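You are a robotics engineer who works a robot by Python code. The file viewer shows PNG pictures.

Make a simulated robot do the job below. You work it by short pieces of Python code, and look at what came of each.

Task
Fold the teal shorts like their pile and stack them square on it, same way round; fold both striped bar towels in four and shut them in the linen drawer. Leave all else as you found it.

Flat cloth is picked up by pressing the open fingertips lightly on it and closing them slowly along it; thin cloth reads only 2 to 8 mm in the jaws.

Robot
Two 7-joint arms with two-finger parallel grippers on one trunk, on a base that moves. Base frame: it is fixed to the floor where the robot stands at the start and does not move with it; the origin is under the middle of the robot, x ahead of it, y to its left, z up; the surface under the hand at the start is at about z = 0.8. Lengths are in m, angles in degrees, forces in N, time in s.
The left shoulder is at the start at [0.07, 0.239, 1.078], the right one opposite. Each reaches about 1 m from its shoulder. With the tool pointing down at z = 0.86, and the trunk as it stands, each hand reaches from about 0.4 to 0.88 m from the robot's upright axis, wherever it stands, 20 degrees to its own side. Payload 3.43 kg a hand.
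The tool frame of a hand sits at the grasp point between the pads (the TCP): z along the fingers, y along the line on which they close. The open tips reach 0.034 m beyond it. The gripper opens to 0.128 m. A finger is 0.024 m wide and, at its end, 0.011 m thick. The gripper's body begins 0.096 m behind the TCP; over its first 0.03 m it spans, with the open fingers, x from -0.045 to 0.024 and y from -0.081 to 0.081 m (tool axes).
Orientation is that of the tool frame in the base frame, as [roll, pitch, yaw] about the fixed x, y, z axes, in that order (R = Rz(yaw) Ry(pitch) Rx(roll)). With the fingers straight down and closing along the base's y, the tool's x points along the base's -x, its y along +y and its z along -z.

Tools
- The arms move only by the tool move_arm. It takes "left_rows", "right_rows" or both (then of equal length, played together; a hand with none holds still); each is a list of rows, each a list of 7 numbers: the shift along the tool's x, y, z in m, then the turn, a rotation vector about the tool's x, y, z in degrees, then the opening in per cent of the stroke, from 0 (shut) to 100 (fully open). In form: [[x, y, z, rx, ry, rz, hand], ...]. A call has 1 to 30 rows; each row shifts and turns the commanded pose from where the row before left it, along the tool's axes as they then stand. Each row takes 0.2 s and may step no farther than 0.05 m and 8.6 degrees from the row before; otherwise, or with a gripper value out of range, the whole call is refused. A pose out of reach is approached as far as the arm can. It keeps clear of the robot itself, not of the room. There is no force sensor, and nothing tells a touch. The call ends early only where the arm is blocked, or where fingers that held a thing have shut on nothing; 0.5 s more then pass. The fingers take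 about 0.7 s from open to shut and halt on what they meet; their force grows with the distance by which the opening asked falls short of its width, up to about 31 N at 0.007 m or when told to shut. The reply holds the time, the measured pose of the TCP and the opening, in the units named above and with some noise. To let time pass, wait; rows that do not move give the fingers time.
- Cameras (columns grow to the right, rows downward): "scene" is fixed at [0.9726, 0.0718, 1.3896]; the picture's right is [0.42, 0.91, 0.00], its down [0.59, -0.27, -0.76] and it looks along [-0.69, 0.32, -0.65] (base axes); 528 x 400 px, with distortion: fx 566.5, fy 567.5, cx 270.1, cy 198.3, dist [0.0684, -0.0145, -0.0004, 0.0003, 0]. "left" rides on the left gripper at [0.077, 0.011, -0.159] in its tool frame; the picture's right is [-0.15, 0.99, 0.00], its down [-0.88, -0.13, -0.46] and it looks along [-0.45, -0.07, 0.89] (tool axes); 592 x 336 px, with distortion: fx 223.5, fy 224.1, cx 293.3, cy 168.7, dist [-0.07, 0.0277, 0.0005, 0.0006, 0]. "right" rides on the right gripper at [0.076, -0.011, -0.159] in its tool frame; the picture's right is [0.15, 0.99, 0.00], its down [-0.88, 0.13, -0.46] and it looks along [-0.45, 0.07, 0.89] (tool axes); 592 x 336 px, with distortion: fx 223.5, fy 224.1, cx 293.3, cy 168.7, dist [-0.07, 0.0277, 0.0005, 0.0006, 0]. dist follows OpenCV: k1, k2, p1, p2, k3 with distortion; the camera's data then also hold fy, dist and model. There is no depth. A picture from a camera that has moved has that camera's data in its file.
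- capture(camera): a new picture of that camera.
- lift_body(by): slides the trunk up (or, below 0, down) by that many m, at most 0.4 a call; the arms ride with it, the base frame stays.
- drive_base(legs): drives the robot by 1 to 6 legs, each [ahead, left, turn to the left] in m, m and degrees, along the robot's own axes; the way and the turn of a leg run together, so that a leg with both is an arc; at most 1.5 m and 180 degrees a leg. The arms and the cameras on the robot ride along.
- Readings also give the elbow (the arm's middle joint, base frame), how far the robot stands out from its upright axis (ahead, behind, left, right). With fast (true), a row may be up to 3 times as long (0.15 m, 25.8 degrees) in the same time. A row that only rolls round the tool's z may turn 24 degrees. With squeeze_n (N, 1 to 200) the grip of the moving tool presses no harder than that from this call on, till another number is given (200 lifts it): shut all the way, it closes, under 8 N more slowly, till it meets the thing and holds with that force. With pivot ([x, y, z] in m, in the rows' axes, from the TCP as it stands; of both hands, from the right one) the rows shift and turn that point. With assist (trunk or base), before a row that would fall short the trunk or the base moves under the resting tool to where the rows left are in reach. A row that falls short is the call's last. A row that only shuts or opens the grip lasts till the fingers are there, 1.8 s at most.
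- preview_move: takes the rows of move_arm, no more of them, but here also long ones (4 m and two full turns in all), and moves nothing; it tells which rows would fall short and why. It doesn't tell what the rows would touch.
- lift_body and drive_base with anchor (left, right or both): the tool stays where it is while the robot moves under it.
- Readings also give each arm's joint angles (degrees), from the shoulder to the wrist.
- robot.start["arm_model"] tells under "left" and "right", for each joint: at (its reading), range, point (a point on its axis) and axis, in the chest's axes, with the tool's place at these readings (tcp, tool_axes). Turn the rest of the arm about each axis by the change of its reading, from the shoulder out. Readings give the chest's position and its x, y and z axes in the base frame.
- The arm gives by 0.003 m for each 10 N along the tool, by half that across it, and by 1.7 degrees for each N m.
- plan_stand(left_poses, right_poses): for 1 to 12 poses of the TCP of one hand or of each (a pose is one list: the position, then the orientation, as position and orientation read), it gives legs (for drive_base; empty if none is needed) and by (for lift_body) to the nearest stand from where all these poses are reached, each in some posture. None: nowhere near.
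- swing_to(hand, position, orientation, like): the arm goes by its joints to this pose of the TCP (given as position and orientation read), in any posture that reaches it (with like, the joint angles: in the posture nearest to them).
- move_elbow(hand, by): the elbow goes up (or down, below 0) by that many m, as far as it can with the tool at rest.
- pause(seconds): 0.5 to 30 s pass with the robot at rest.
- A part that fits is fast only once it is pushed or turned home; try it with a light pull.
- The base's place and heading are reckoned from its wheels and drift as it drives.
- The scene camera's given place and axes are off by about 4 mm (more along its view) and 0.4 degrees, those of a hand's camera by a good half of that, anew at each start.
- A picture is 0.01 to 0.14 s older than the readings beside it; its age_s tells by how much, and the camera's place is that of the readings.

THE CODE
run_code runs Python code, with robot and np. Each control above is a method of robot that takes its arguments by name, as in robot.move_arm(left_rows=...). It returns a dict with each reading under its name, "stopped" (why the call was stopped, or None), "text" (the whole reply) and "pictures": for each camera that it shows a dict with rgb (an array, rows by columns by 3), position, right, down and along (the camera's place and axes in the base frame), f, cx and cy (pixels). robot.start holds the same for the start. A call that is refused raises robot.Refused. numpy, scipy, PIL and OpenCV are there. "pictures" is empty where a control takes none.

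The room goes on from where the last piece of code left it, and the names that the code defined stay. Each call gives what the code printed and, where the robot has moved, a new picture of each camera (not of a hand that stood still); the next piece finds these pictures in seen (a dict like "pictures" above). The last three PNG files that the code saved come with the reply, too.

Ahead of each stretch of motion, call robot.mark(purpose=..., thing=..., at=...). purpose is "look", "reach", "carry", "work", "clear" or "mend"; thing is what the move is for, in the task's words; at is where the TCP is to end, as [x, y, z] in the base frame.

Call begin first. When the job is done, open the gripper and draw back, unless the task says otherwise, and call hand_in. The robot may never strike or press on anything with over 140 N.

Request:
begin()

```text
The code runs in /workdir/runs/start0.
time: 0.0
left_position: [0.3895, 0.5563, 0.9965]
left_orientation: [-180.0, -0.1, -179.9]
left_opening: 0.1279
left_joint angles: [19.4, 103.6, -5.1, 115.0, 107.8, -97.5, 23.4]
left_elbow: [0.068, 0.657, 1.181]
right_position: [0.6018, 0.0819, 1.0224]
right_orientation: [-180.0, 0.0, 179.9]
right_opening: 0.1279
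right_joint angles: [108.0, 3.6, -88.2, 76.7, -73.2, 96.6, -105.5]
right_elbow: [0.478, -0.234, 1.212]
trunk travel left (down, up): [-0.558, 0.382]
robot x, y, heading: [0.0004, 0.001, -0.1]
stands out: [0.65, 0.3, 0.74, 0.31]
chest position: [0.0036, 0.0025, 1.0778]
chest axes: [[1.0, 0.0, -0.0033], [0.0, 1.0, -0.0023], [0.0033, 0.0023, 1.0]]
at 0 s; pictures: scene, right, left
```

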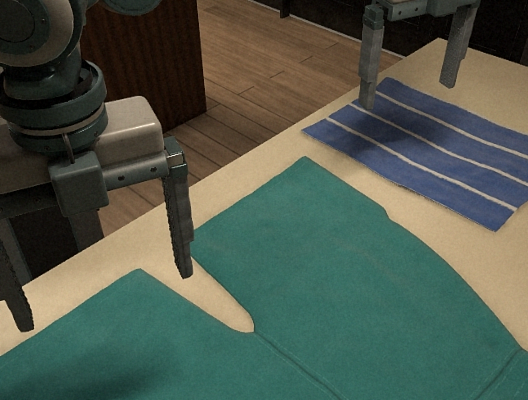

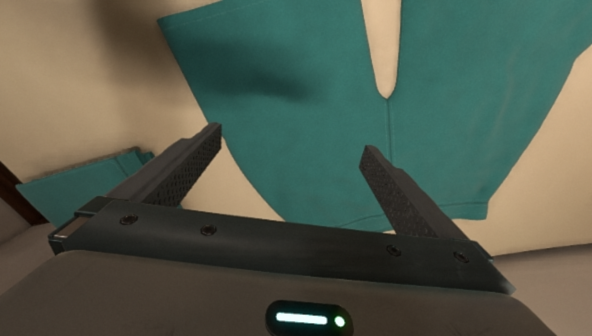

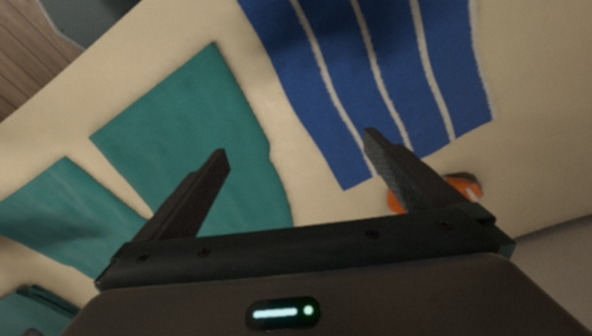

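```python
import json, os
print(robot.start.keys())
for k,v in robot.start.items():
    if k not in('pictures','text'): print(k, v)
for k,p in robot.start['pictures'].items():
    print(k,{a:b for a,b in p.items() if a!='rgb'})
print([m for m in dir(robot) if not m.startswith('_')])
print(os.listdir('.'))
from PIL import Image
for k,p in robot.start['pictures'].items():
    im=Image.fromarray(p['rgb']); im.resize((im.width*2,im.height*2),Image.LANCZOS).save(f's0_{k}.png')
```

```text
dict_keys(['stopped', 'text', 'time', 'left_position', 'left_orientation', 'left_opening', 'left_joint angles', 'left_elbow', 'right_position', 'right_orientation', 'right_opening', 'right_joint angles', 'right_elbow', 'trunk travel left (down, up)', 'robot x, y, heading', 'stands out', 'chest position', 'chest axes', 'pictures', 'arm_model'])
stopped None
time 0.0
left_position [0.3895, 0.5563, 0.9965]
left_orientation [-180.0, -0.1, -179.9]
left_opening 0.1279
left_joint angles [19.4, 103.6, -5.1, 115.0, 107.8, -97.5, 23.4]
left_elbow [0.068, 0.657, 1.181]
right_position [0.6018, 0.0819, 1.0224]
right_orientation [-180.0, 0.0, 179.9]
right_opening 0.1279
right_joint angles [108.0, 3.6, -88.2, 76.7, -73.2, 96.6, -105.5]
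right_elbow [0.478, -0.234, 1.212]
trunk travel left (down, up) [-0.558, 0.382]
robot x, y, heading [0.0004, 0.001, -0.1]
stands out [0.65, 0.3, 0.74, 0.31]
chest position [0.0036, 0.0025, 1.0778]
chest axes [[1.0, 0.0, -0.0033], [0.0, 1.0, -0.0023], [0.0033, 0.0023, 1.0]]
arm_model {'left': {'at': [19.37, 103.55, -5.07, 115.05, 107.81, -97.55, 23.42], 'range': [[-66.0, 170.0], [-23.0, 147.0], [-147.0, 147.0], [2.0, 144.0], [-164.0, 164.0], [-115.0, 115.0], [-172.0, 172.0]], 'point': [[0.0664, 0.1608, 0.001], [0.0664, 0.2369, 0.0011], [0.0564, 0.3618, 0.0298], [0.0644, 0.6538, 0.105], [0.1734, 0.6405, 0.1295], [0.3816, 0.5505, 0.1603], [0.3819, 0.5507, 0.1053]], 'axis': [[0.0, -1.0, -0.0023], [0.9423, -0.0008, 0.3348], [0.0785, -0.9716, -0.2231], [0.2409, 0.2356, -0.9415], [-0.9096, 0.3931, -0.1343], [-0.3959, -0.9183, -0.0063], [-0.0053, -0.0046, 1.0]], 'slides': [False, False, False, False, False, False, False], 'tcp': [0.3829, 0.5516, -0.0757], 'tool_axes': [[-1.0, -0.0016, -0.0053], [-0.0016, 1.0, 0.0046], [0.0053, 0.0046, -1.0]]}, 'right': {'at': [107.98, 3.58, -88.23, 76.72, -73.21, 96.62, -105.53], 'range': [[-66.0, 170.0], [-23.0, 147.0], [-147.0, 147.0], [2.0, 144.0], [-164.0, 164.0], [-115.0, 115.0], [-172.0, 172.0]], 'point': [[0.0664, -0.1658, 0.0002], [0.0664, -0.242, 0.0], [0.1883, -0.2501, 0.04], [0.4743, -0.2365, 0.135], [0.5327, -0.1429, 0.1575], [0.5936, 0.076, 0.1852], [0.594, 0.0762, 0.1302]], 'axis': [[0.0, -1.0, -0.0023], [0.3119, 0.0022, -0.9501], [0.9483, -0.0631, 0.3111], [-0.3135, -0.033, 0.949], [0.2661, 0.9563, 0.1212], [-0.9632, 0.2686, -0.0044], [0.0059, 0.0046, -1.0]], 'slides': [False, False, False, False, False, False, False], 'tcp': [0.595, 0.077, -0.0508], 'tool_axes': [[-1.0, 0.001, -0.0059], [0.001, 1.0, 0.0046], [0.0059, 0.0046, -1.0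]]}}
scene {'position': array([0.9726, 0.0718, 1.3896]), 'right': array([0.4159, 0.9094, 0.    ]), 'down': array([ 0.5876, -0.2687, -0.7632]), 'along': array([-0.6941,  0.3174, -0.6461]), 'f': 566.5, 'cx': 270.1, 'cy': 198.3, 'fy': 567.5, 'dist': array([ 0.0684, -0.0145, -0.0004,  0.0003,  0.    ]), 'model': 'radial', 'age_s': 0.108}
right {'position': array([0.5256, 0.0709, 1.1836]), 'right': array([-1.449e-01,  9.895e-01, -9.000e-04]), 'down': array([0.8817, 0.1294, 0.4537]), 'along': array([ 0.449 ,  0.0649, -0.8911]), 'f': 223.5, 'cx': 293.3, 'cy': 168.7, 'fy': 224.1, 'dist': array([-0.07  ,  0.0277,  0.0005,  0.0006,  0.    ]), 'model': 'radial', 'age_s': 0.086}
left {'position': array([0.3137, 0.5683, 1.1559]), 'right': array([ 0.1453,  0.9894, -0.0017]), 'down': array([ 0.8819, -0.1287,  0.4535]), 'along': array([ 0.4484, -0.0674, -0.8912]), 'f': 223.5, 'cx': 293.3, 'cy': 168.7, 'fy': 224.1, 'dist': array([-0.07  ,  0.0277,  0.0005,  0.0006,  0.    ]), 'model': 'radial', 'age_s': 0.094}
['Refused', 'start']
['now.json', '.link', '.new', '.mark', '.shown', 'printed.txt', 'pics']
at 0 s; pictures: s0_scene.png, s0_right.png, s0_left.png
```

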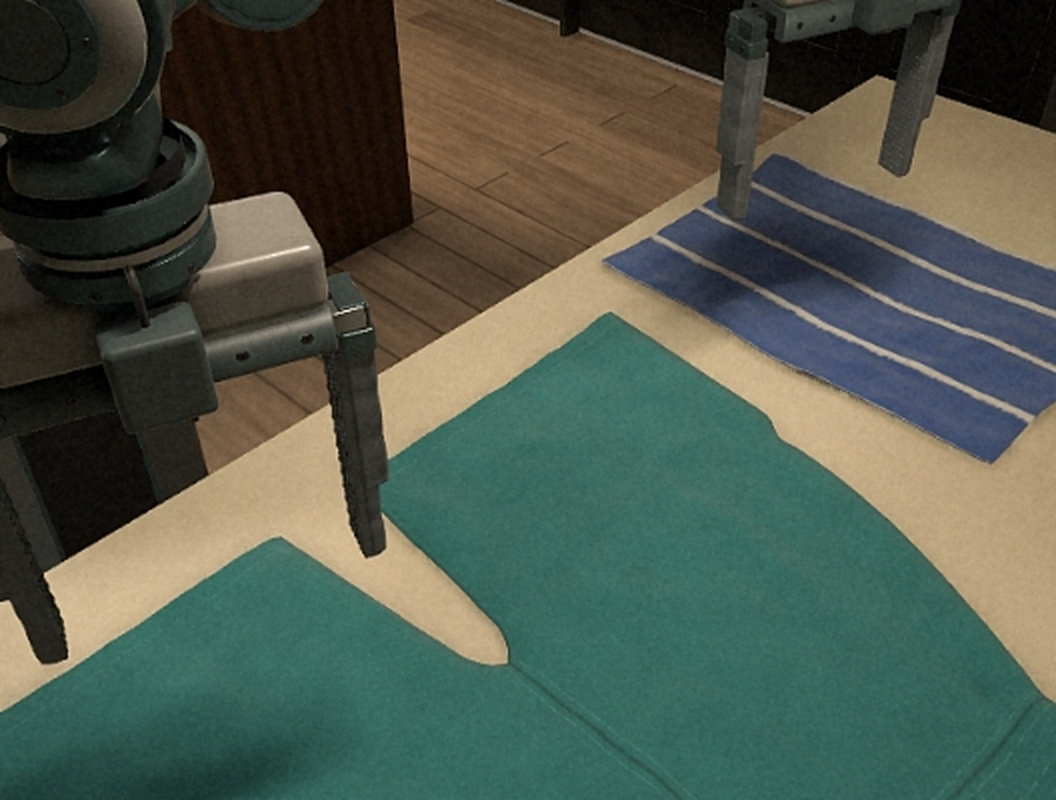

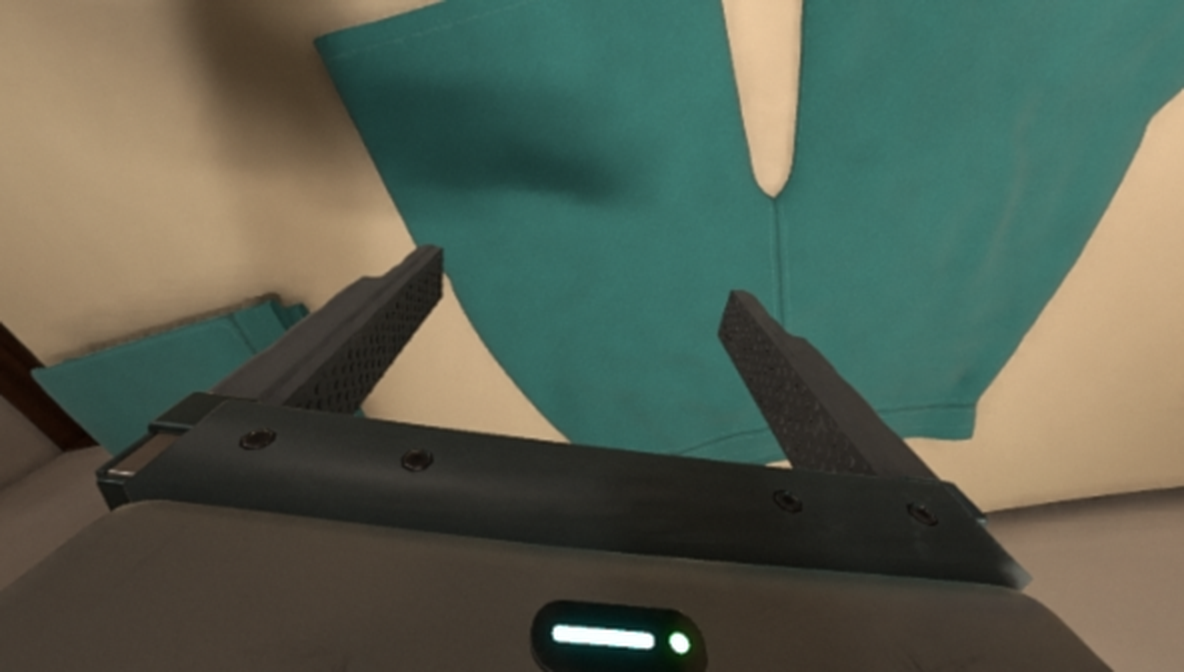

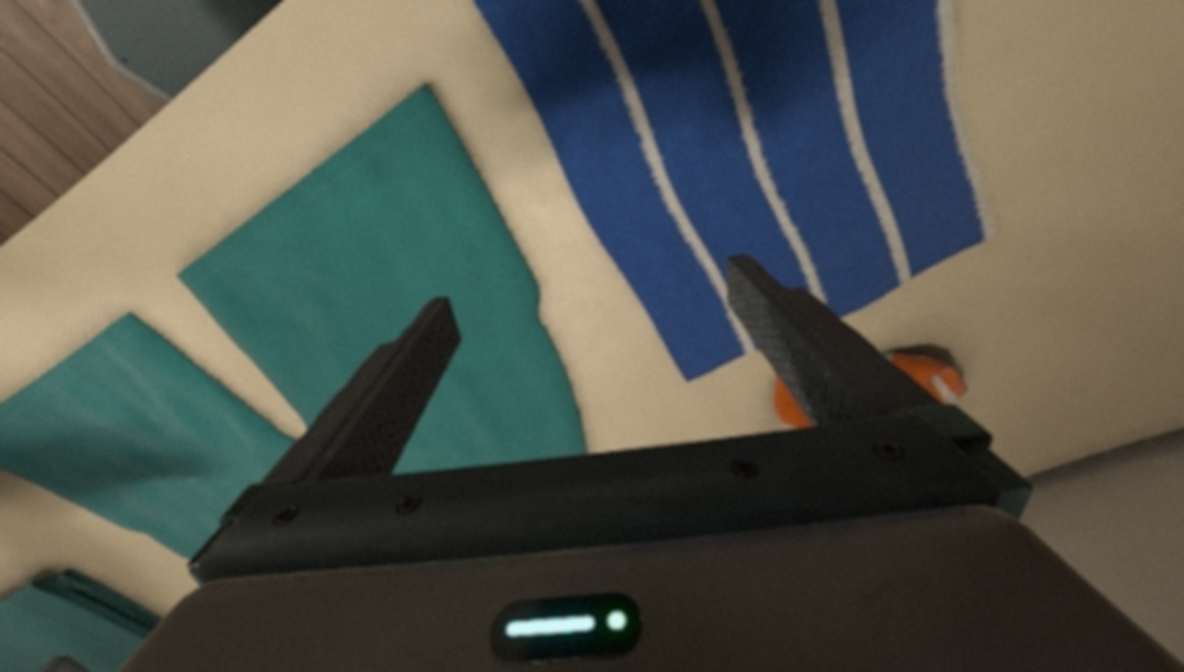

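```python
import cv2
from scipy.spatial.transform import Rotation as Rot
def cam_R(p): 
    return np.array([p['right'],p['down'],p['along']],float)
def K_(p): return np.array([[p['f'],0,p['cx']],[0,p.get('fy',p['f']),p['cy']],[0,0,1.]])
def proj(p,P):
    P=np.atleast_2d(np.array(P,float)); Q=(P-np.array(p['position']))@cam_R(p).T
    z=Q[:,2]; zz=np.where(z>1e-3,z,1e-3)
    x=Q[:,0]/zz;y=Q[:,1]/zz; k1,k2,p1,p2,k3=p['dist']; r2=x*x+y*y
    f=1+k1*r2+k2*r2**2+k3*r2**3
    xd=x*f+2*p1*x*y+p2*(r2+2*x*x); yd=y*f+p1*(r2+2*y*y)+2*p2*x*y
    uv=np.stack([p['f']*xd+p['cx'],p['fy']*yd+p['cy']],1)
    bad=(z<=1e-3)|(r2>(4 if p['f']<300 else 1.0))
    uv[bad]=-1e4
    return uv
def ray(p,uv):
    u=cv2.undistortPointsIter(np.array(uv,float).reshape(-1,1,2),K_(p),np.array(p['dist'],float),None,None,(3,50,1e-9)).reshape(-1,2)
    d=np.c_[u,np.ones(len(u))]@cam_R(p)
    return d/np.linalg.norm(d,axis=1)[:,None]
def onz(p,uv,z):
    d=ray(p,uv); o=np.array(p['position']); t=(z-o[2])/d[:,2]
    return o+d*t[:,None]
def tri(obs):
    A=np.zeros((3,3));b=np.zeros(3);L=[]
    for p,uv in obs:
        d=ray(p,uv)[0];o=np.array(p['position']);M=np.eye(3)-np.outer(d,d);A+=M;b+=M@o;L.append((M,o))
    X=np.linalg.solve(A,b)
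    return X,[float(np.linalg.norm(M@(X-o))) for M,o in L]
def ortho(p,z,xr,yr,s=1000,grid=0.1,name=None,gain=1.0,pts=None):
    # up = +x, left = +y
    H=int((xr[1]-xr[0])*s);W=int((yr[1]-yr[0])*s)
    X=xr[1]-(np.arange(H)+.5)/s;Y=yr[1]-(np.arange(W)+.5)/s
    XX,YY=np.meshgrid(X,Y,indexing='ij')
    uv=proj(p,np.c_[XX.ravel(),YY.ravel(),np.full(XX.size,z)]).astype(np.float32).reshape(H,W,2)
    im=cv2.remap(np.ascontiguousarray(p['rgb']),uv[...,0],uv[...,1],cv2.INTER_CUBIC)
    im=np.clip(im*gain,0,255).astype(np.uint8)
    if grid:
        for x in np.arange(np.ceil(xr[0]/grid)*grid,xr[1],grid):
            r=int((xr[1]-x)*s);ov=im.copy();cv2.line(ov,(0,r),(W,r),(255,255,255),1);im=cv2.addWeighted(ov,.3,im,.7,0);cv2.putText(im,f'{x:.2f}',(2,r-2),0,.4,(255,255,0),1)
        for y in np.arange(np.ceil(yr[0]/grid)*grid,yr[1],grid):
            c=int((yr[1]-y)*s);ov=im.copy();cv2.line(ov,(c,0),(c,H),(255,255,255),1);im=cv2.addWeighted(ov,.3,im,.7,0);cv2.putText(im,f'{y:.2f}',(c+2,12),0,.4,(255,255,0),1)
    if pts is not None:
        for q in pts: cv2.circle(im,(int((yr[1]-q[1])*s),int((xr[1]-q[0])*s)),3,(255,0,0),-1)
    if name: Image.fromarray(im).save(name)
    return im
def big(p,name,k=2,gam=1.0,box=None):
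    a=p['rgb']
    if box: a=a[box[1]:box[3],box[0]:box[2]]
    a=(255*(a/255.)**gam).astype(np.uint8)
    Image.fromarray(cv2.resize(a,None,fx=k,fy=k,interpolation=cv2.INTER_CUBIC)).save(name)
S0=robot.start['pictures']
sc,pr,pl=S0['scene'],S0['right'],S0['left']
print('hem outer left',tri([(sc,(305.5,156)),(pl,(214,41.5))]))
print('towel corner',tri([(sc,(496,231)),(pl,(344,190))]))
print('crotch',tri([(sc,(254,332)),(pr,(386.5,98.5))]))
print('hem inner right',tri([(sc,(139,268.5)),(pl,(65,156))]))
for k in S0: ortho(S0[k],0.8,(0.1,1.25),(-0.6,1.1),s=700,name=f'o_{k}.png')
```

```text
hem outer left (array([0.2760588 , 0.46045042, 0.81080938]), [0.0027645750048999507, 0.002764575004899889])
towel corner (array([0.55033048, 0.63072245, 0.80346175]), [0.0022588549499348827, 0.0022588549499346754])
crotch (array([0.56522361, 0.23585865, 0.79771442]), [0.00014465727131452875, 0.00014465727131447853])
hem inner right (array([0.4052908 , 0.13250872, 0.80147154]), [0.0025342888784647306, 0.0025342888784646443])
at 0 s; pictures: o_scene.png, o_right.png, o_left.png
```

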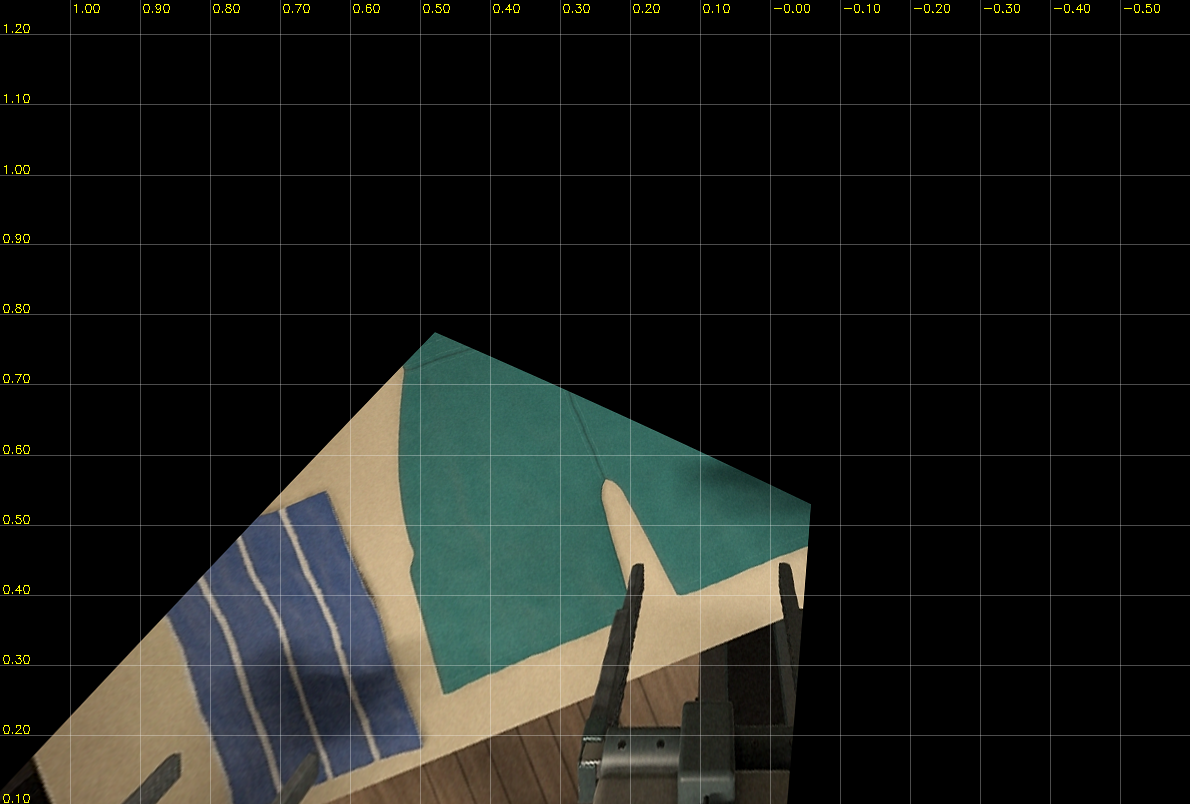

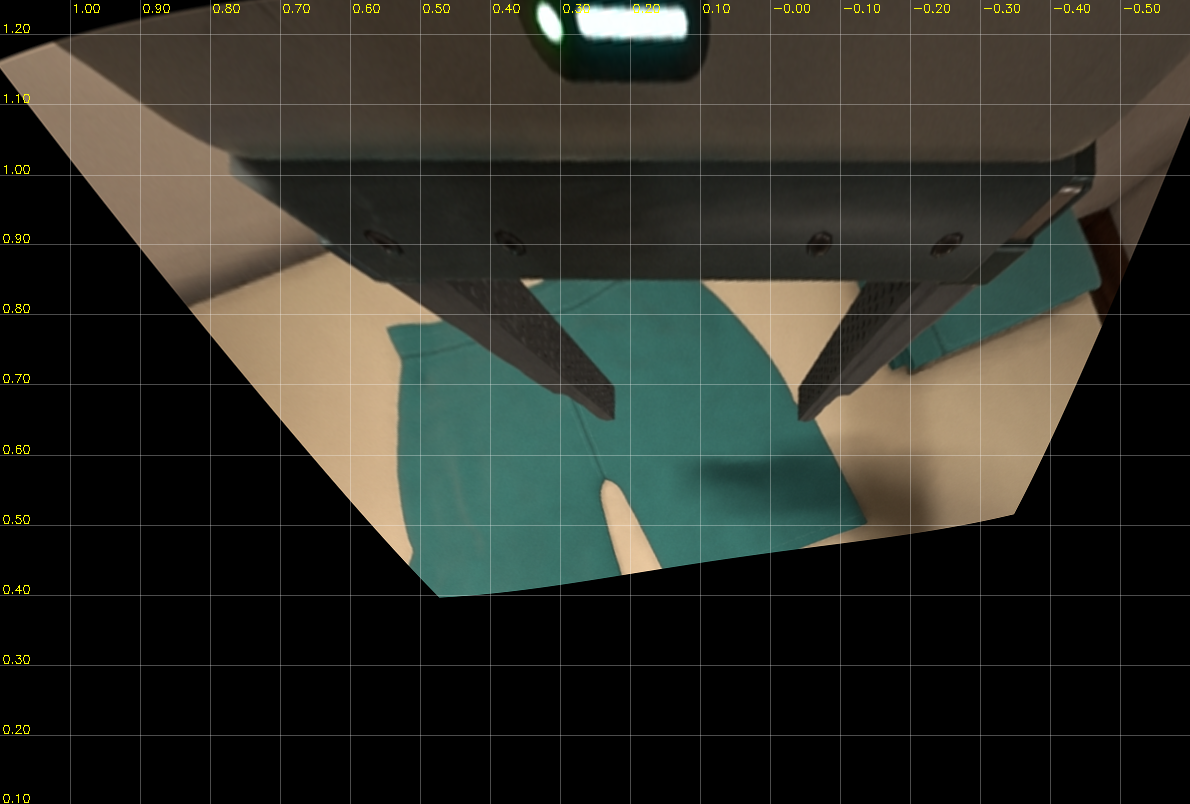

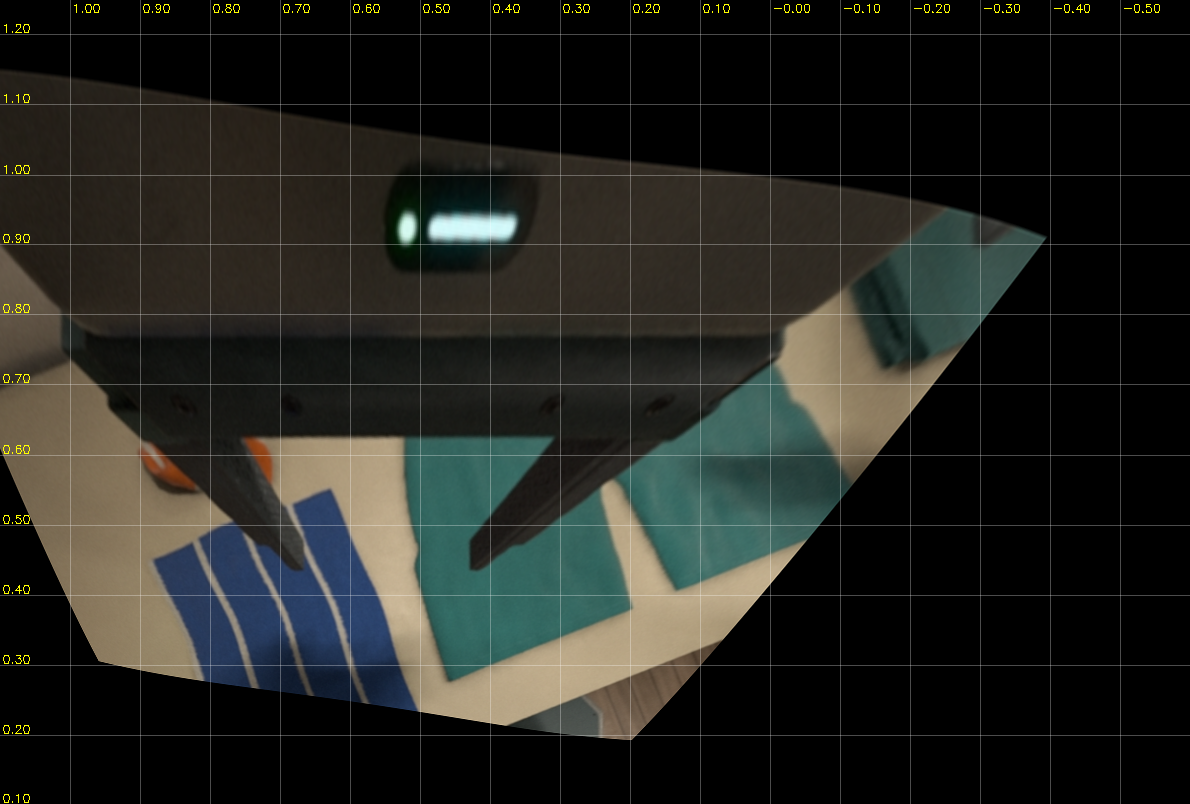

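```python
print('cabinet corner floor',onz(sc,[(206,110),(160,131)],0))
print('wall',onz(sc,[(250,0),(400,57),(285,17)],0))
print('table',onz(sc,[(439,37.5),(527,65),(25,285),(190,195),(330,103)],0.8))
print('back edge',onz(pr,[(492,256),(591,244)],0.8),onz(pl,[(516,237),(591,214)],0.8))
print('right end',onz(pr,[(0,162),(20,185),(48,222)],0.8))
big(sc,'a.png',3,0.5,(0,0,528,200))
big(pr,'b.png',5,0.7,(0,100,220,280))
big(pl,'c.png',5,0.7,(0,200,200,336))
help(robot.move_arm)
```

```text
cabinet corner floor [[-1.21907241  0.7471611   0.        ]
 [-1.13732128  0.50424389  0.        ]]
wall [[-2.34920213  1.44978505  0.        ]
 [-1.28867181  1.86544269  0.        ]
 [-2.01847155  1.53822885  0.        ]]
table [[-0.03130473  0.97290071  0.8       ]
 [ 0.16408604  1.05680568  0.8       ]
 [ 0.36609311 -0.01462629  0.8       ]
 [ 0.27773017  0.24687082  0.8       ]
 [ 0.12099472  0.59309138  0.8       ]]
back edge [[0.89002615 0.63133986 0.8       ]
 [0.81456933 0.83370313 0.8       ]] [[0.73173752 1.00578334 0.8       ]
 [0.68352612 1.13084482 0.8       ]]
right end [[ 0.78783313 -0.4752242   0.8       ]
 [ 0.83943886 -0.46207682  0.8       ]
 [ 0.93741117 -0.44274655  0.8       ]]
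Help on function call in module __main__:

call(**given)
at 0 s; pictures: a.png, b.png, c.png
```

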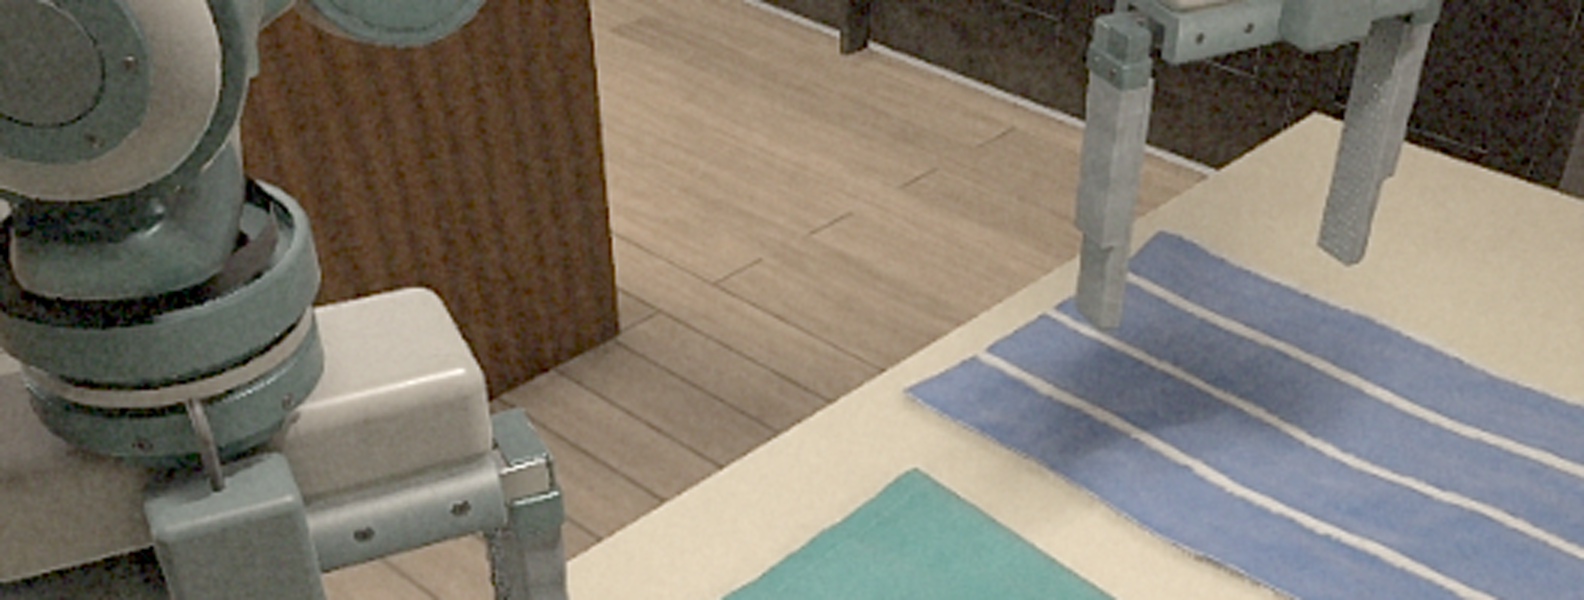

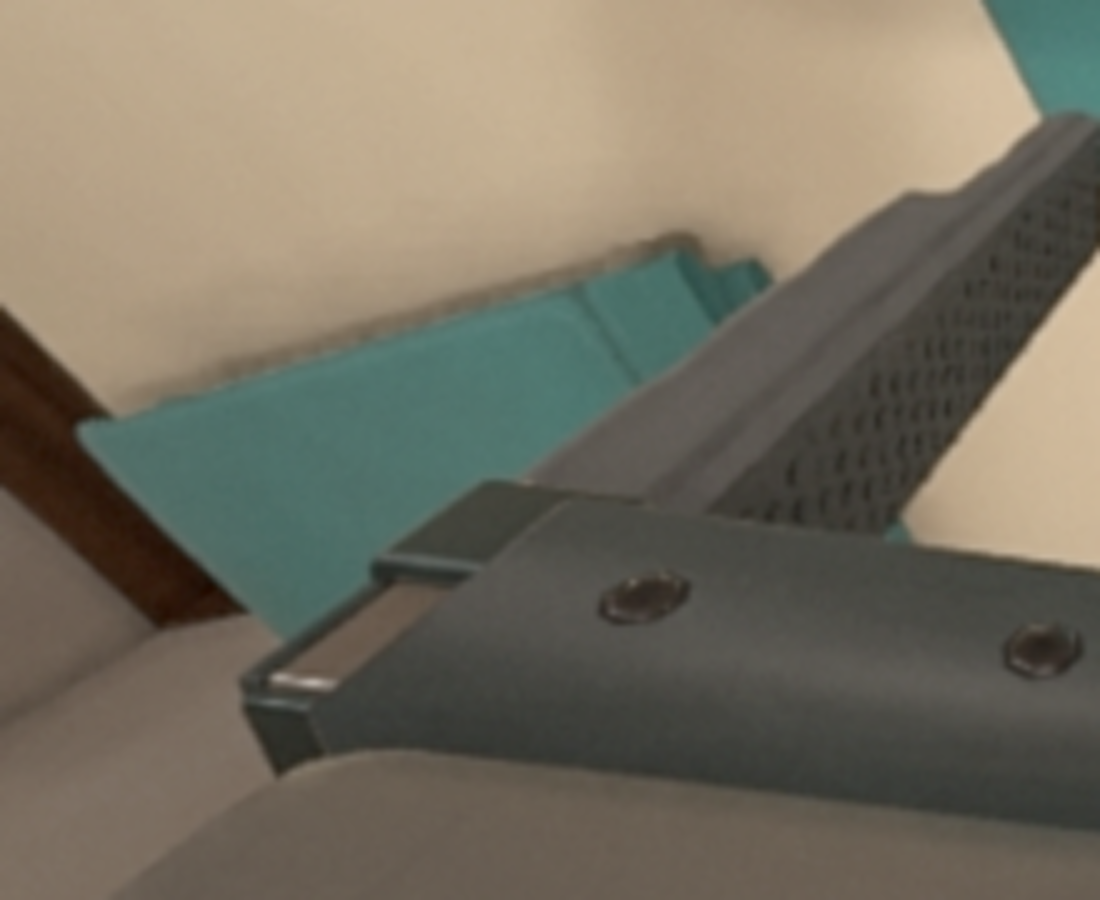

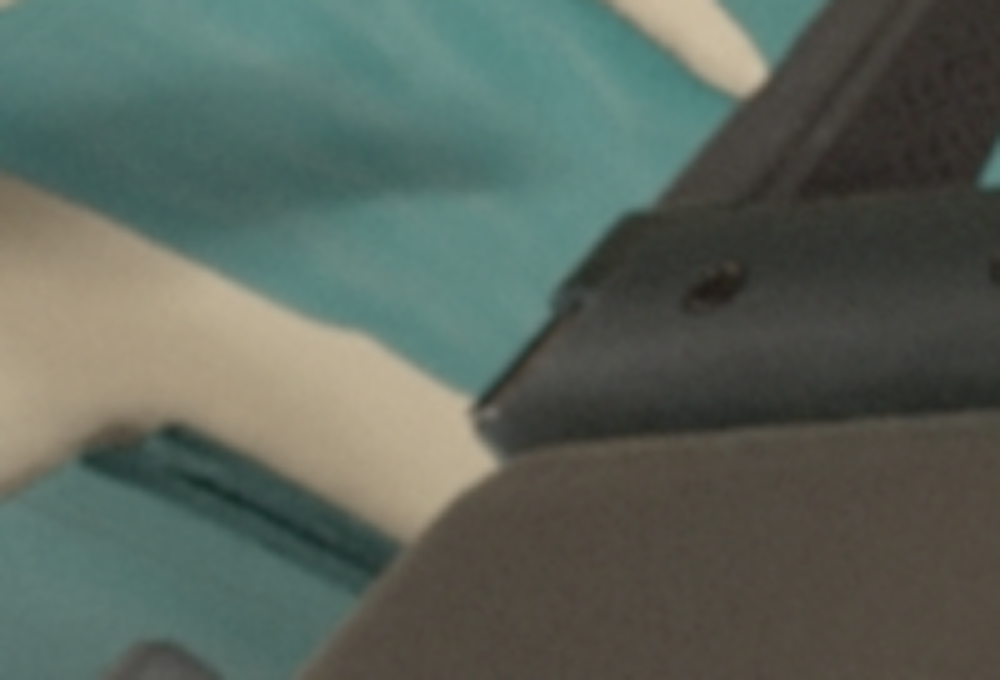

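```python
TH=np.radians(21.9)
RT=Rot.from_euler('z',TH).as_matrix()
def W(u,v,z): return RT@np.array([u,v,z],float)
def T(P): return np.array(P,float)@RT
def orthoT(p,z,ur,vr,s=1000,grid=0.1,name=None,gam=1.0,pts=None):
    q=dict(p); 
    for k in('position','right','down','along'): q[k]=T(p[k])
    if gam!=1: q['rgb']=(255*(p['rgb']/255.)**gam).astype(np.uint8)
    return ortho(q,z,ur,vr,s,grid,name,1.0,pts)
DOWN=Rot.from_euler('xyz',[180,0,180],degrees=True)
def ori(az=0,tilt=0,roll=0,side=0):
    # az: heading in the table frame that the tool's -x faces; tilt: fingers lean toward that heading; side: lean to the left
    return Rot.from_euler('z',np.degrees(TH)+az,degrees=True)*Rot.from_euler('y',-tilt,degrees=True)*Rot.from_euler('x',side,degrees=True)*DOWN*Rot.from_euler('z',roll,degrees=True)
CMD={}; LAST={}
def sync(r,hands=('left','right'),op=True):
    LAST.update({k:v for k,v in r.items() if k!='pictures'})
    for h in hands:
        o=CMD[h][2] if h in CMD else 100.
        CMD[h]=[np.array(r[h+'_position'],float),Rot.from_euler('xyz',r[h+'_orientation'],degrees=True),o]
sync(robot.start)
from scipy.spatial.transform import Slerp
def dense(start,wps,rnd=0.0):
    P=[start[0]];R=[start[1]];O=[start[2]]
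    for w in wps:
        P.append(P[-1] if w[0] is None else np.array(w[0],float));R.append(R[-1] if w[1] is None else w[1]);O.append(O[-1] if (len(w)<3 or w[2] is None) else w[2])
    return np.array(P),Rot.concatenate(R),np.array(O,float)
def plan(paths,step=0.04,astep=7.5,smooth=True,n=None):
    # paths: {hand:[(pos,R,open),...]} with equally many waypoints; played in step
    D={h:dense(CMD[h],w) for h,w in paths.items()}
    m=len(next(iter(D.values()))[0])
    cost=np.zeros(m-1)
    for h,(P,R,O) in D.items():
        assert len(P)==m
        c=np.maximum(np.linalg.norm(np.diff(P,axis=0),axis=1)/step,np.degrees((R[:-1].inv()*R[1:]).magnitude())/astep)
        cost=np.maximum(cost,c)
    cost=np.maximum(cost,1e-3); s=np.r_[0,np.cumsum(cost)]
    N=n or max(1,int(np.ceil(s[-1]-1e-6)))
    if smooth and N>=3 and not n:
        w=np.ones(N+1);w[0]=.55;w[-1]=.45
    else: w=np.ones(N)
    t=np.cumsum(w)/w.sum()*s[-1]; t[-1]=s[-1]
    out={}
    for h,(P,R,O) in D.items():
        pp=np.stack([np.interp(t,s,P[:,i]) for i in range(3)],1);rr=Slerp(s,R)(np.clip(t,0,s[-1]));oo=np.interp(t,s,O)
        out[h]=[(pp[i],rr[i],float(oo[i])) for i in range(len(t))]
    return out
def torows(start,seq):
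    p,R=start[0],start[1];rows=[]
    for q,S,o in seq:
        rows.append([*map(float,R.inv().apply(q-p)),*map(float,np.degrees((R.inv()*S).as_rotvec())),float(np.clip(o,0,100))]);p,R=q,S
    return rows
def status(r=None):
    r=r or LAST
    for h in('left','right'):
        if h+'_position' in r:
            e=np.array(r[h+'_position'])-CMD[h][0]
            a=np.degrees((CMD[h][1].inv()*Rot.from_euler('xyz',r[h+'_orientation'],degrees=True)).magnitude())
            print(h,'T',T(r[h+'_position']).round(4),'err mm',(T(e)*1000).round(1),'deg %.1f'%a,'open',r[h+'_opening'],'J',r[h+'_joint angles'],'elb',T(r[h+'_elbow']).round(2))
    print('t',r['time'],'stopped',r['stopped'],'base',r['robot x, y, heading'],'out',r['stands out'],'chest z',r['chest position'][2])
def play(seqs,quiet=False,**kw):
    N=len(next(iter(seqs.values())));i=0
    while i<N:
        j=min(N,i+30)
        r=robot.move_arm(**{h+'_rows':torows(CMD[h],s[i:j]) for h,s in seqs.items()},**kw)
        LAST.update({k:v for k,v in r.items() if k!='pictures'})
        for h,s in seqs.items(): CMD[h]=list(s[j-1])
        if r['stopped']:
            print('STOPPED',r['text']); status(r); sync(r,tuple(seqs)); raise RuntimeError('stopped')
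        i=j
    if not quiet: status(r)
    return r
def go(left=None,right=None,step=0.04,astep=7.5,smooth=True,n=None,quiet=False,**kw):
    paths={h:w for h,w in(('left',left),('right',right)) if w}
    return play(plan(paths,step,astep,smooth,n),quiet,**kw)
def prev(left=None,right=None,start=None):
    a={}
    for h,w in(('left',left),('right',right)):
        if w:
            P,R,O=dense(CMD[h],w); a[h+'_rows']=torows(CMD[h],[(P[i],R[i],O[i]) for i in range(1,len(P))])
    r=robot.preview_move(**a); print(r['text']); return r
def cap(c):
    r=robot.capture(camera=c); return r['pictures'][c]
for h in CMD: print(h,T(CMD[h][0]))
print('base corner',[T(onz(pl,[(40,0),(58,34),(83,49)],z)).round(2).tolist() for z in(0.2,0.3)])
prev(left=[(W(0.30,0.62,1.25),ori(100,45),100)],right=[(W(0.55,-0.36,1.2),ori(-10,12),100)])
```

```text
left [0.56888532 0.37087657 0.9965    ]
right [ 0.58891956 -0.14847426  1.0224    ]
base corner [[[-0.11, -0.28, 0.2], [-0.02, -0.32, 0.2], [0.05, -0.28, 0.2]], [[-0.05, -0.21, 0.3], [0.03, -0.24, 0.3], [0.1, -0.21, 0.3]]]
left hand would fall short: row 1 (row 1: joint 2, 6 at its end (1 is at the shoulder); short by 0.015 m and 4.0 degrees; another posture of the arm reaches the last pose; with assist the robot looks for a place from which the rows are in reach)
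at 0 s; pictures: scene
```

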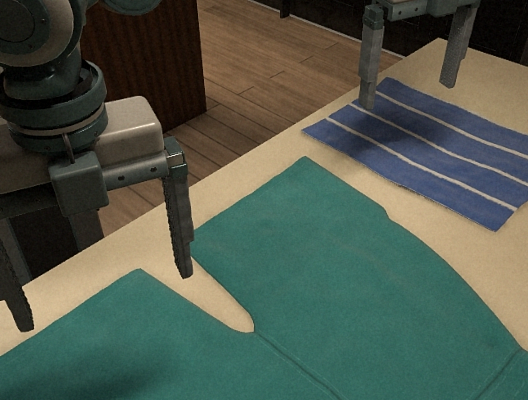

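```python
for p,az,t in [((0.25,0.72,1.25),100,55),((0.2,0.75,1.2),105,55),((0.15,0.7,1.2),110,55),((0.3,0.68,1.22),90,55)]:
    print(p,az,t);prev(left=[(W(*p),ori(az,t),100)])
prev(right=[(W(0.55,-0.36,1.2),ori(-10,12),100)])
r=robot.preview_move(right_rows=[[0,0,0,0,0,0,100]]);print(r.keys())
```

```text
(0.25, 0.72, 1.25) 100 55
every row is in reach
(0.2, 0.75, 1.2) 105 55
left hand would fall short: row 1 (row 1: joint 2, 6 at its end (1 is at the shoulder); short by 0.056 m and 13.0 degrees; another posture of the arm reaches the last pose; with assist the robot looks for a place from which the rows are in reach)
(0.15, 0.7, 1.2) 110 55
left hand would fall short: row 1 (row 1: joint 2, 6 at its end (1 is at the shoulder); short by 0.154 m and 37.0 degrees; another posture of the arm reaches the last pose; with assist the robot looks for a place from which the rows are in reach)
(0.3, 0.68, 1.22) 90 55
every row is in reach
every row is in reach
dict_keys(['stopped', 'text', 'every row is in reach', 'pictures'])
at 0 s; pictures: scene
```

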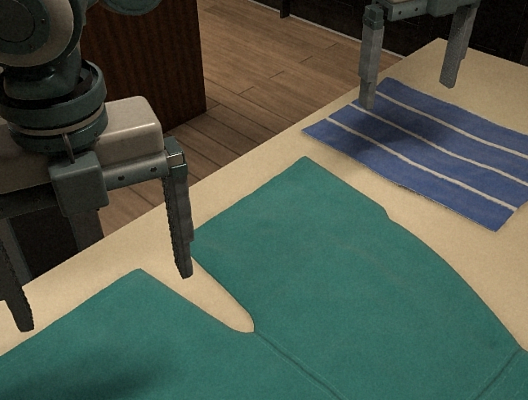

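```python
robot.mark(purpose='look',thing='pile of shorts, second bar towel and linen drawer',at=W(0.55,-0.36,1.2).tolist())
r=go(left=[(W(0.3,0.68,1.22),ori(90,55),100)],right=[(W(0.55,-0.36,1.2),ori(-10,12),100)])
L1={k:cap(k) for k in('left','right','scene')}
def upr(p,name,k=2,gam=0.7):
    a=(255*(p['rgb'][::-1,::-1]/255.)**gam).astype(np.uint8)
    Image.fromarray(cv2.resize(a,None,fx=k,fy=k,interpolation=cv2.INTER_CUBIC)).save(name)
upr(L1['left'],'a.png');upr(L1['right'],'b.png',gam=.9)
orthoT(L1['right'],0.8,(0.25,1.15),(-0.9,0.5),s=900,name='c.png');
```

```text
left T [0.2978 0.6794 1.2208] err mm [-2.2 -0.6  0.8] deg 0.2 open 0.1279 J [61.7, 147.0, -39.0, 123.6, 72.4, -108.3, 87.7] elb [-0.03  0.54  1.26]
right T [ 0.5485 -0.361   1.2008] err mm [-1.5 -1.   0.8] deg 0.2 open 0.1279 J [121.8, 24.6, -85.7, 77.3, -73.0, 104.1, -135.7] elb [ 0.24 -0.51  1.29]
t 5.1 stopped None base [0.0004, 0.001, -0.1] out [0.68, 0.3, 0.8, 0.46] chest z 1.0769
at 5 s; pictures: scene, right, left, a.png, b.png, c.png
```

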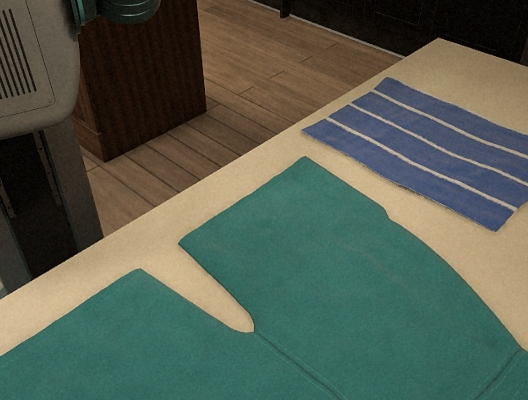

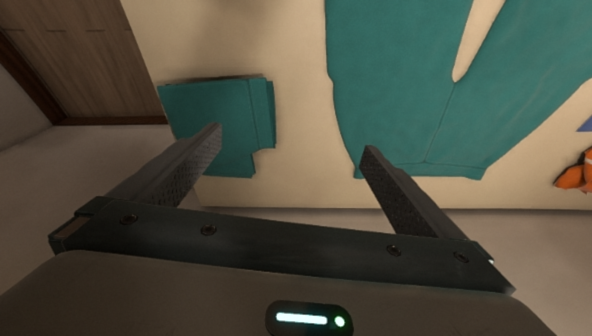

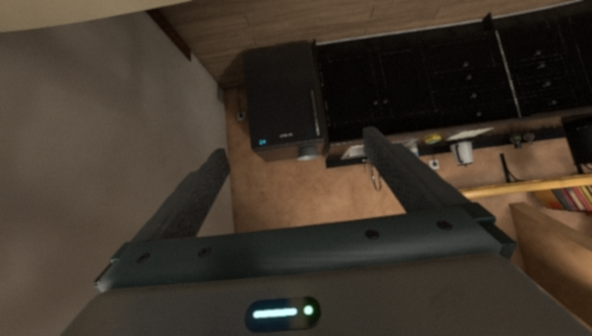

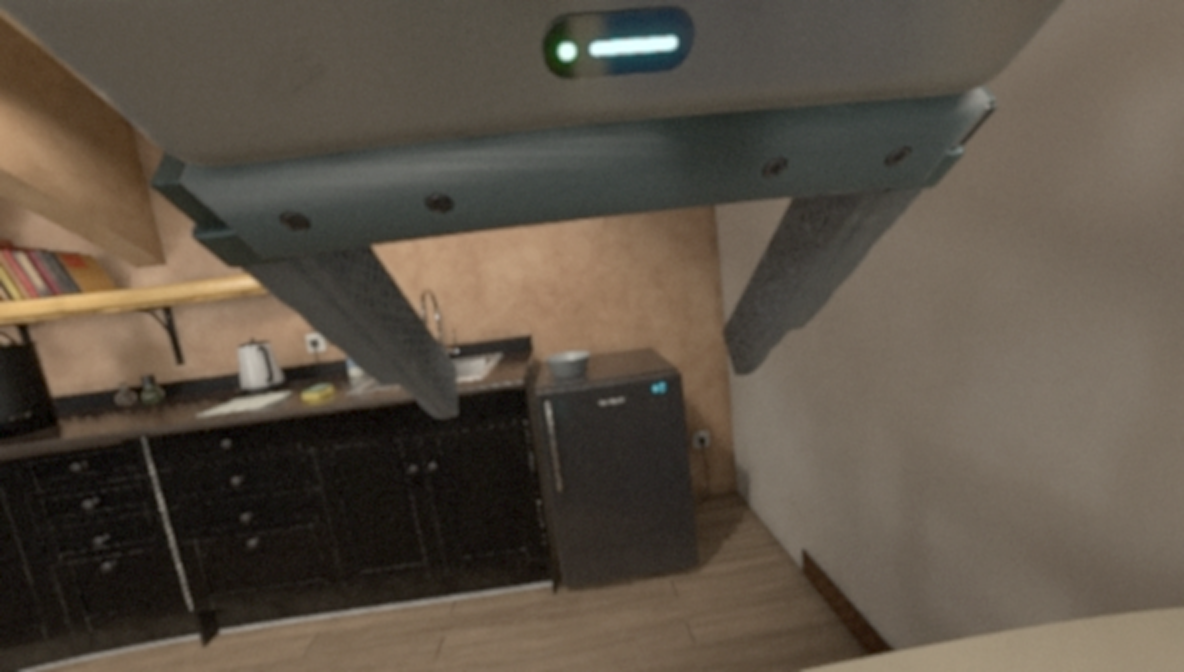

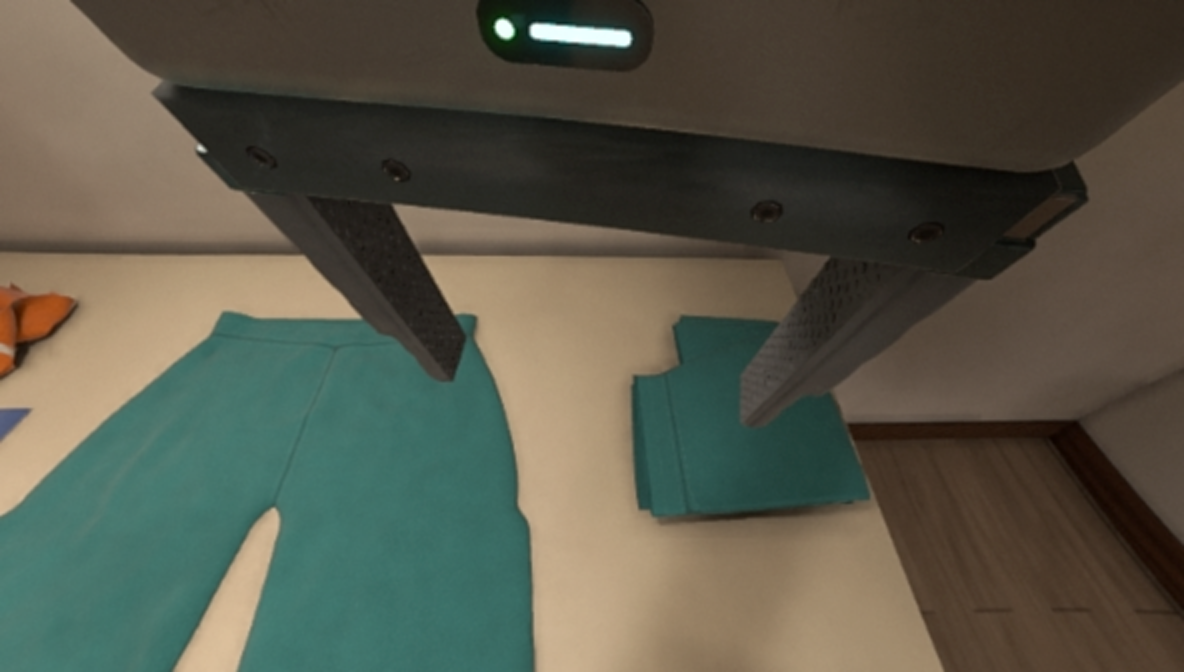

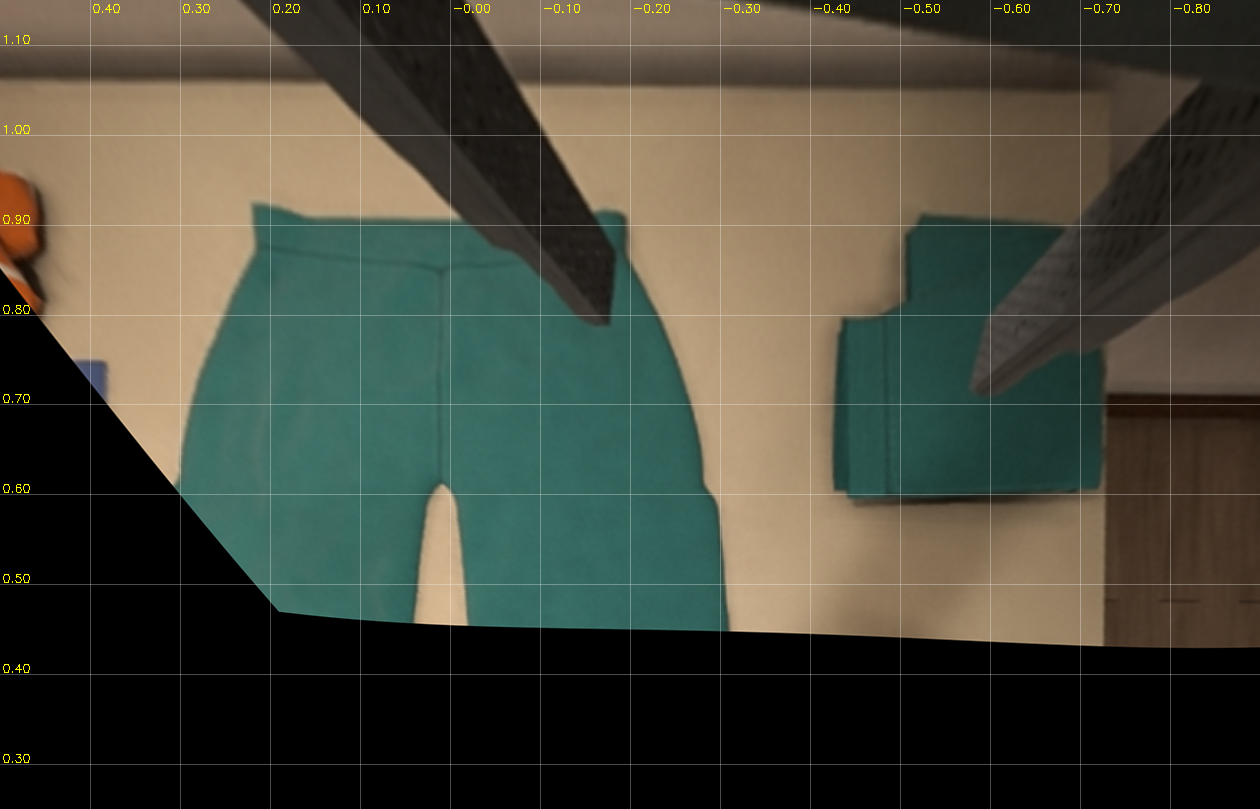

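```python
big(L1['scene'],'a.png',4,0.5,(40,0,300,200))
a=L1['right']['rgb'][60:200,140:300][::-1,::-1]
Image.fromarray(cv2.resize((255*(a/255.)**0.6).astype(np.uint8),None,fx=7,fy=7,interpolation=cv2.INTER_CUBIC)).save('b.png')
a=L1['right']['rgb'][110:220,510:592][::-1,::-1]
b=S0['left']['rgb'][150:260,370:500][::-1,::-1]
Image.fromarray(cv2.resize(np.hstack([a,b]),None,fx=6,fy=6,interpolation=cv2.INTER_CUBIC)).save('c.png')
print(T(onz(L1['scene'],[(206,110),(106,161),(80,146)],0)))
```

```text
[[-0.85241762  1.14794227  0.        ]
 [-0.850304    0.60256924  0.        ]
 [-1.01832098  0.58842357  0.        ]]
at 5 s; pictures: a.png, b.png, c.png
```

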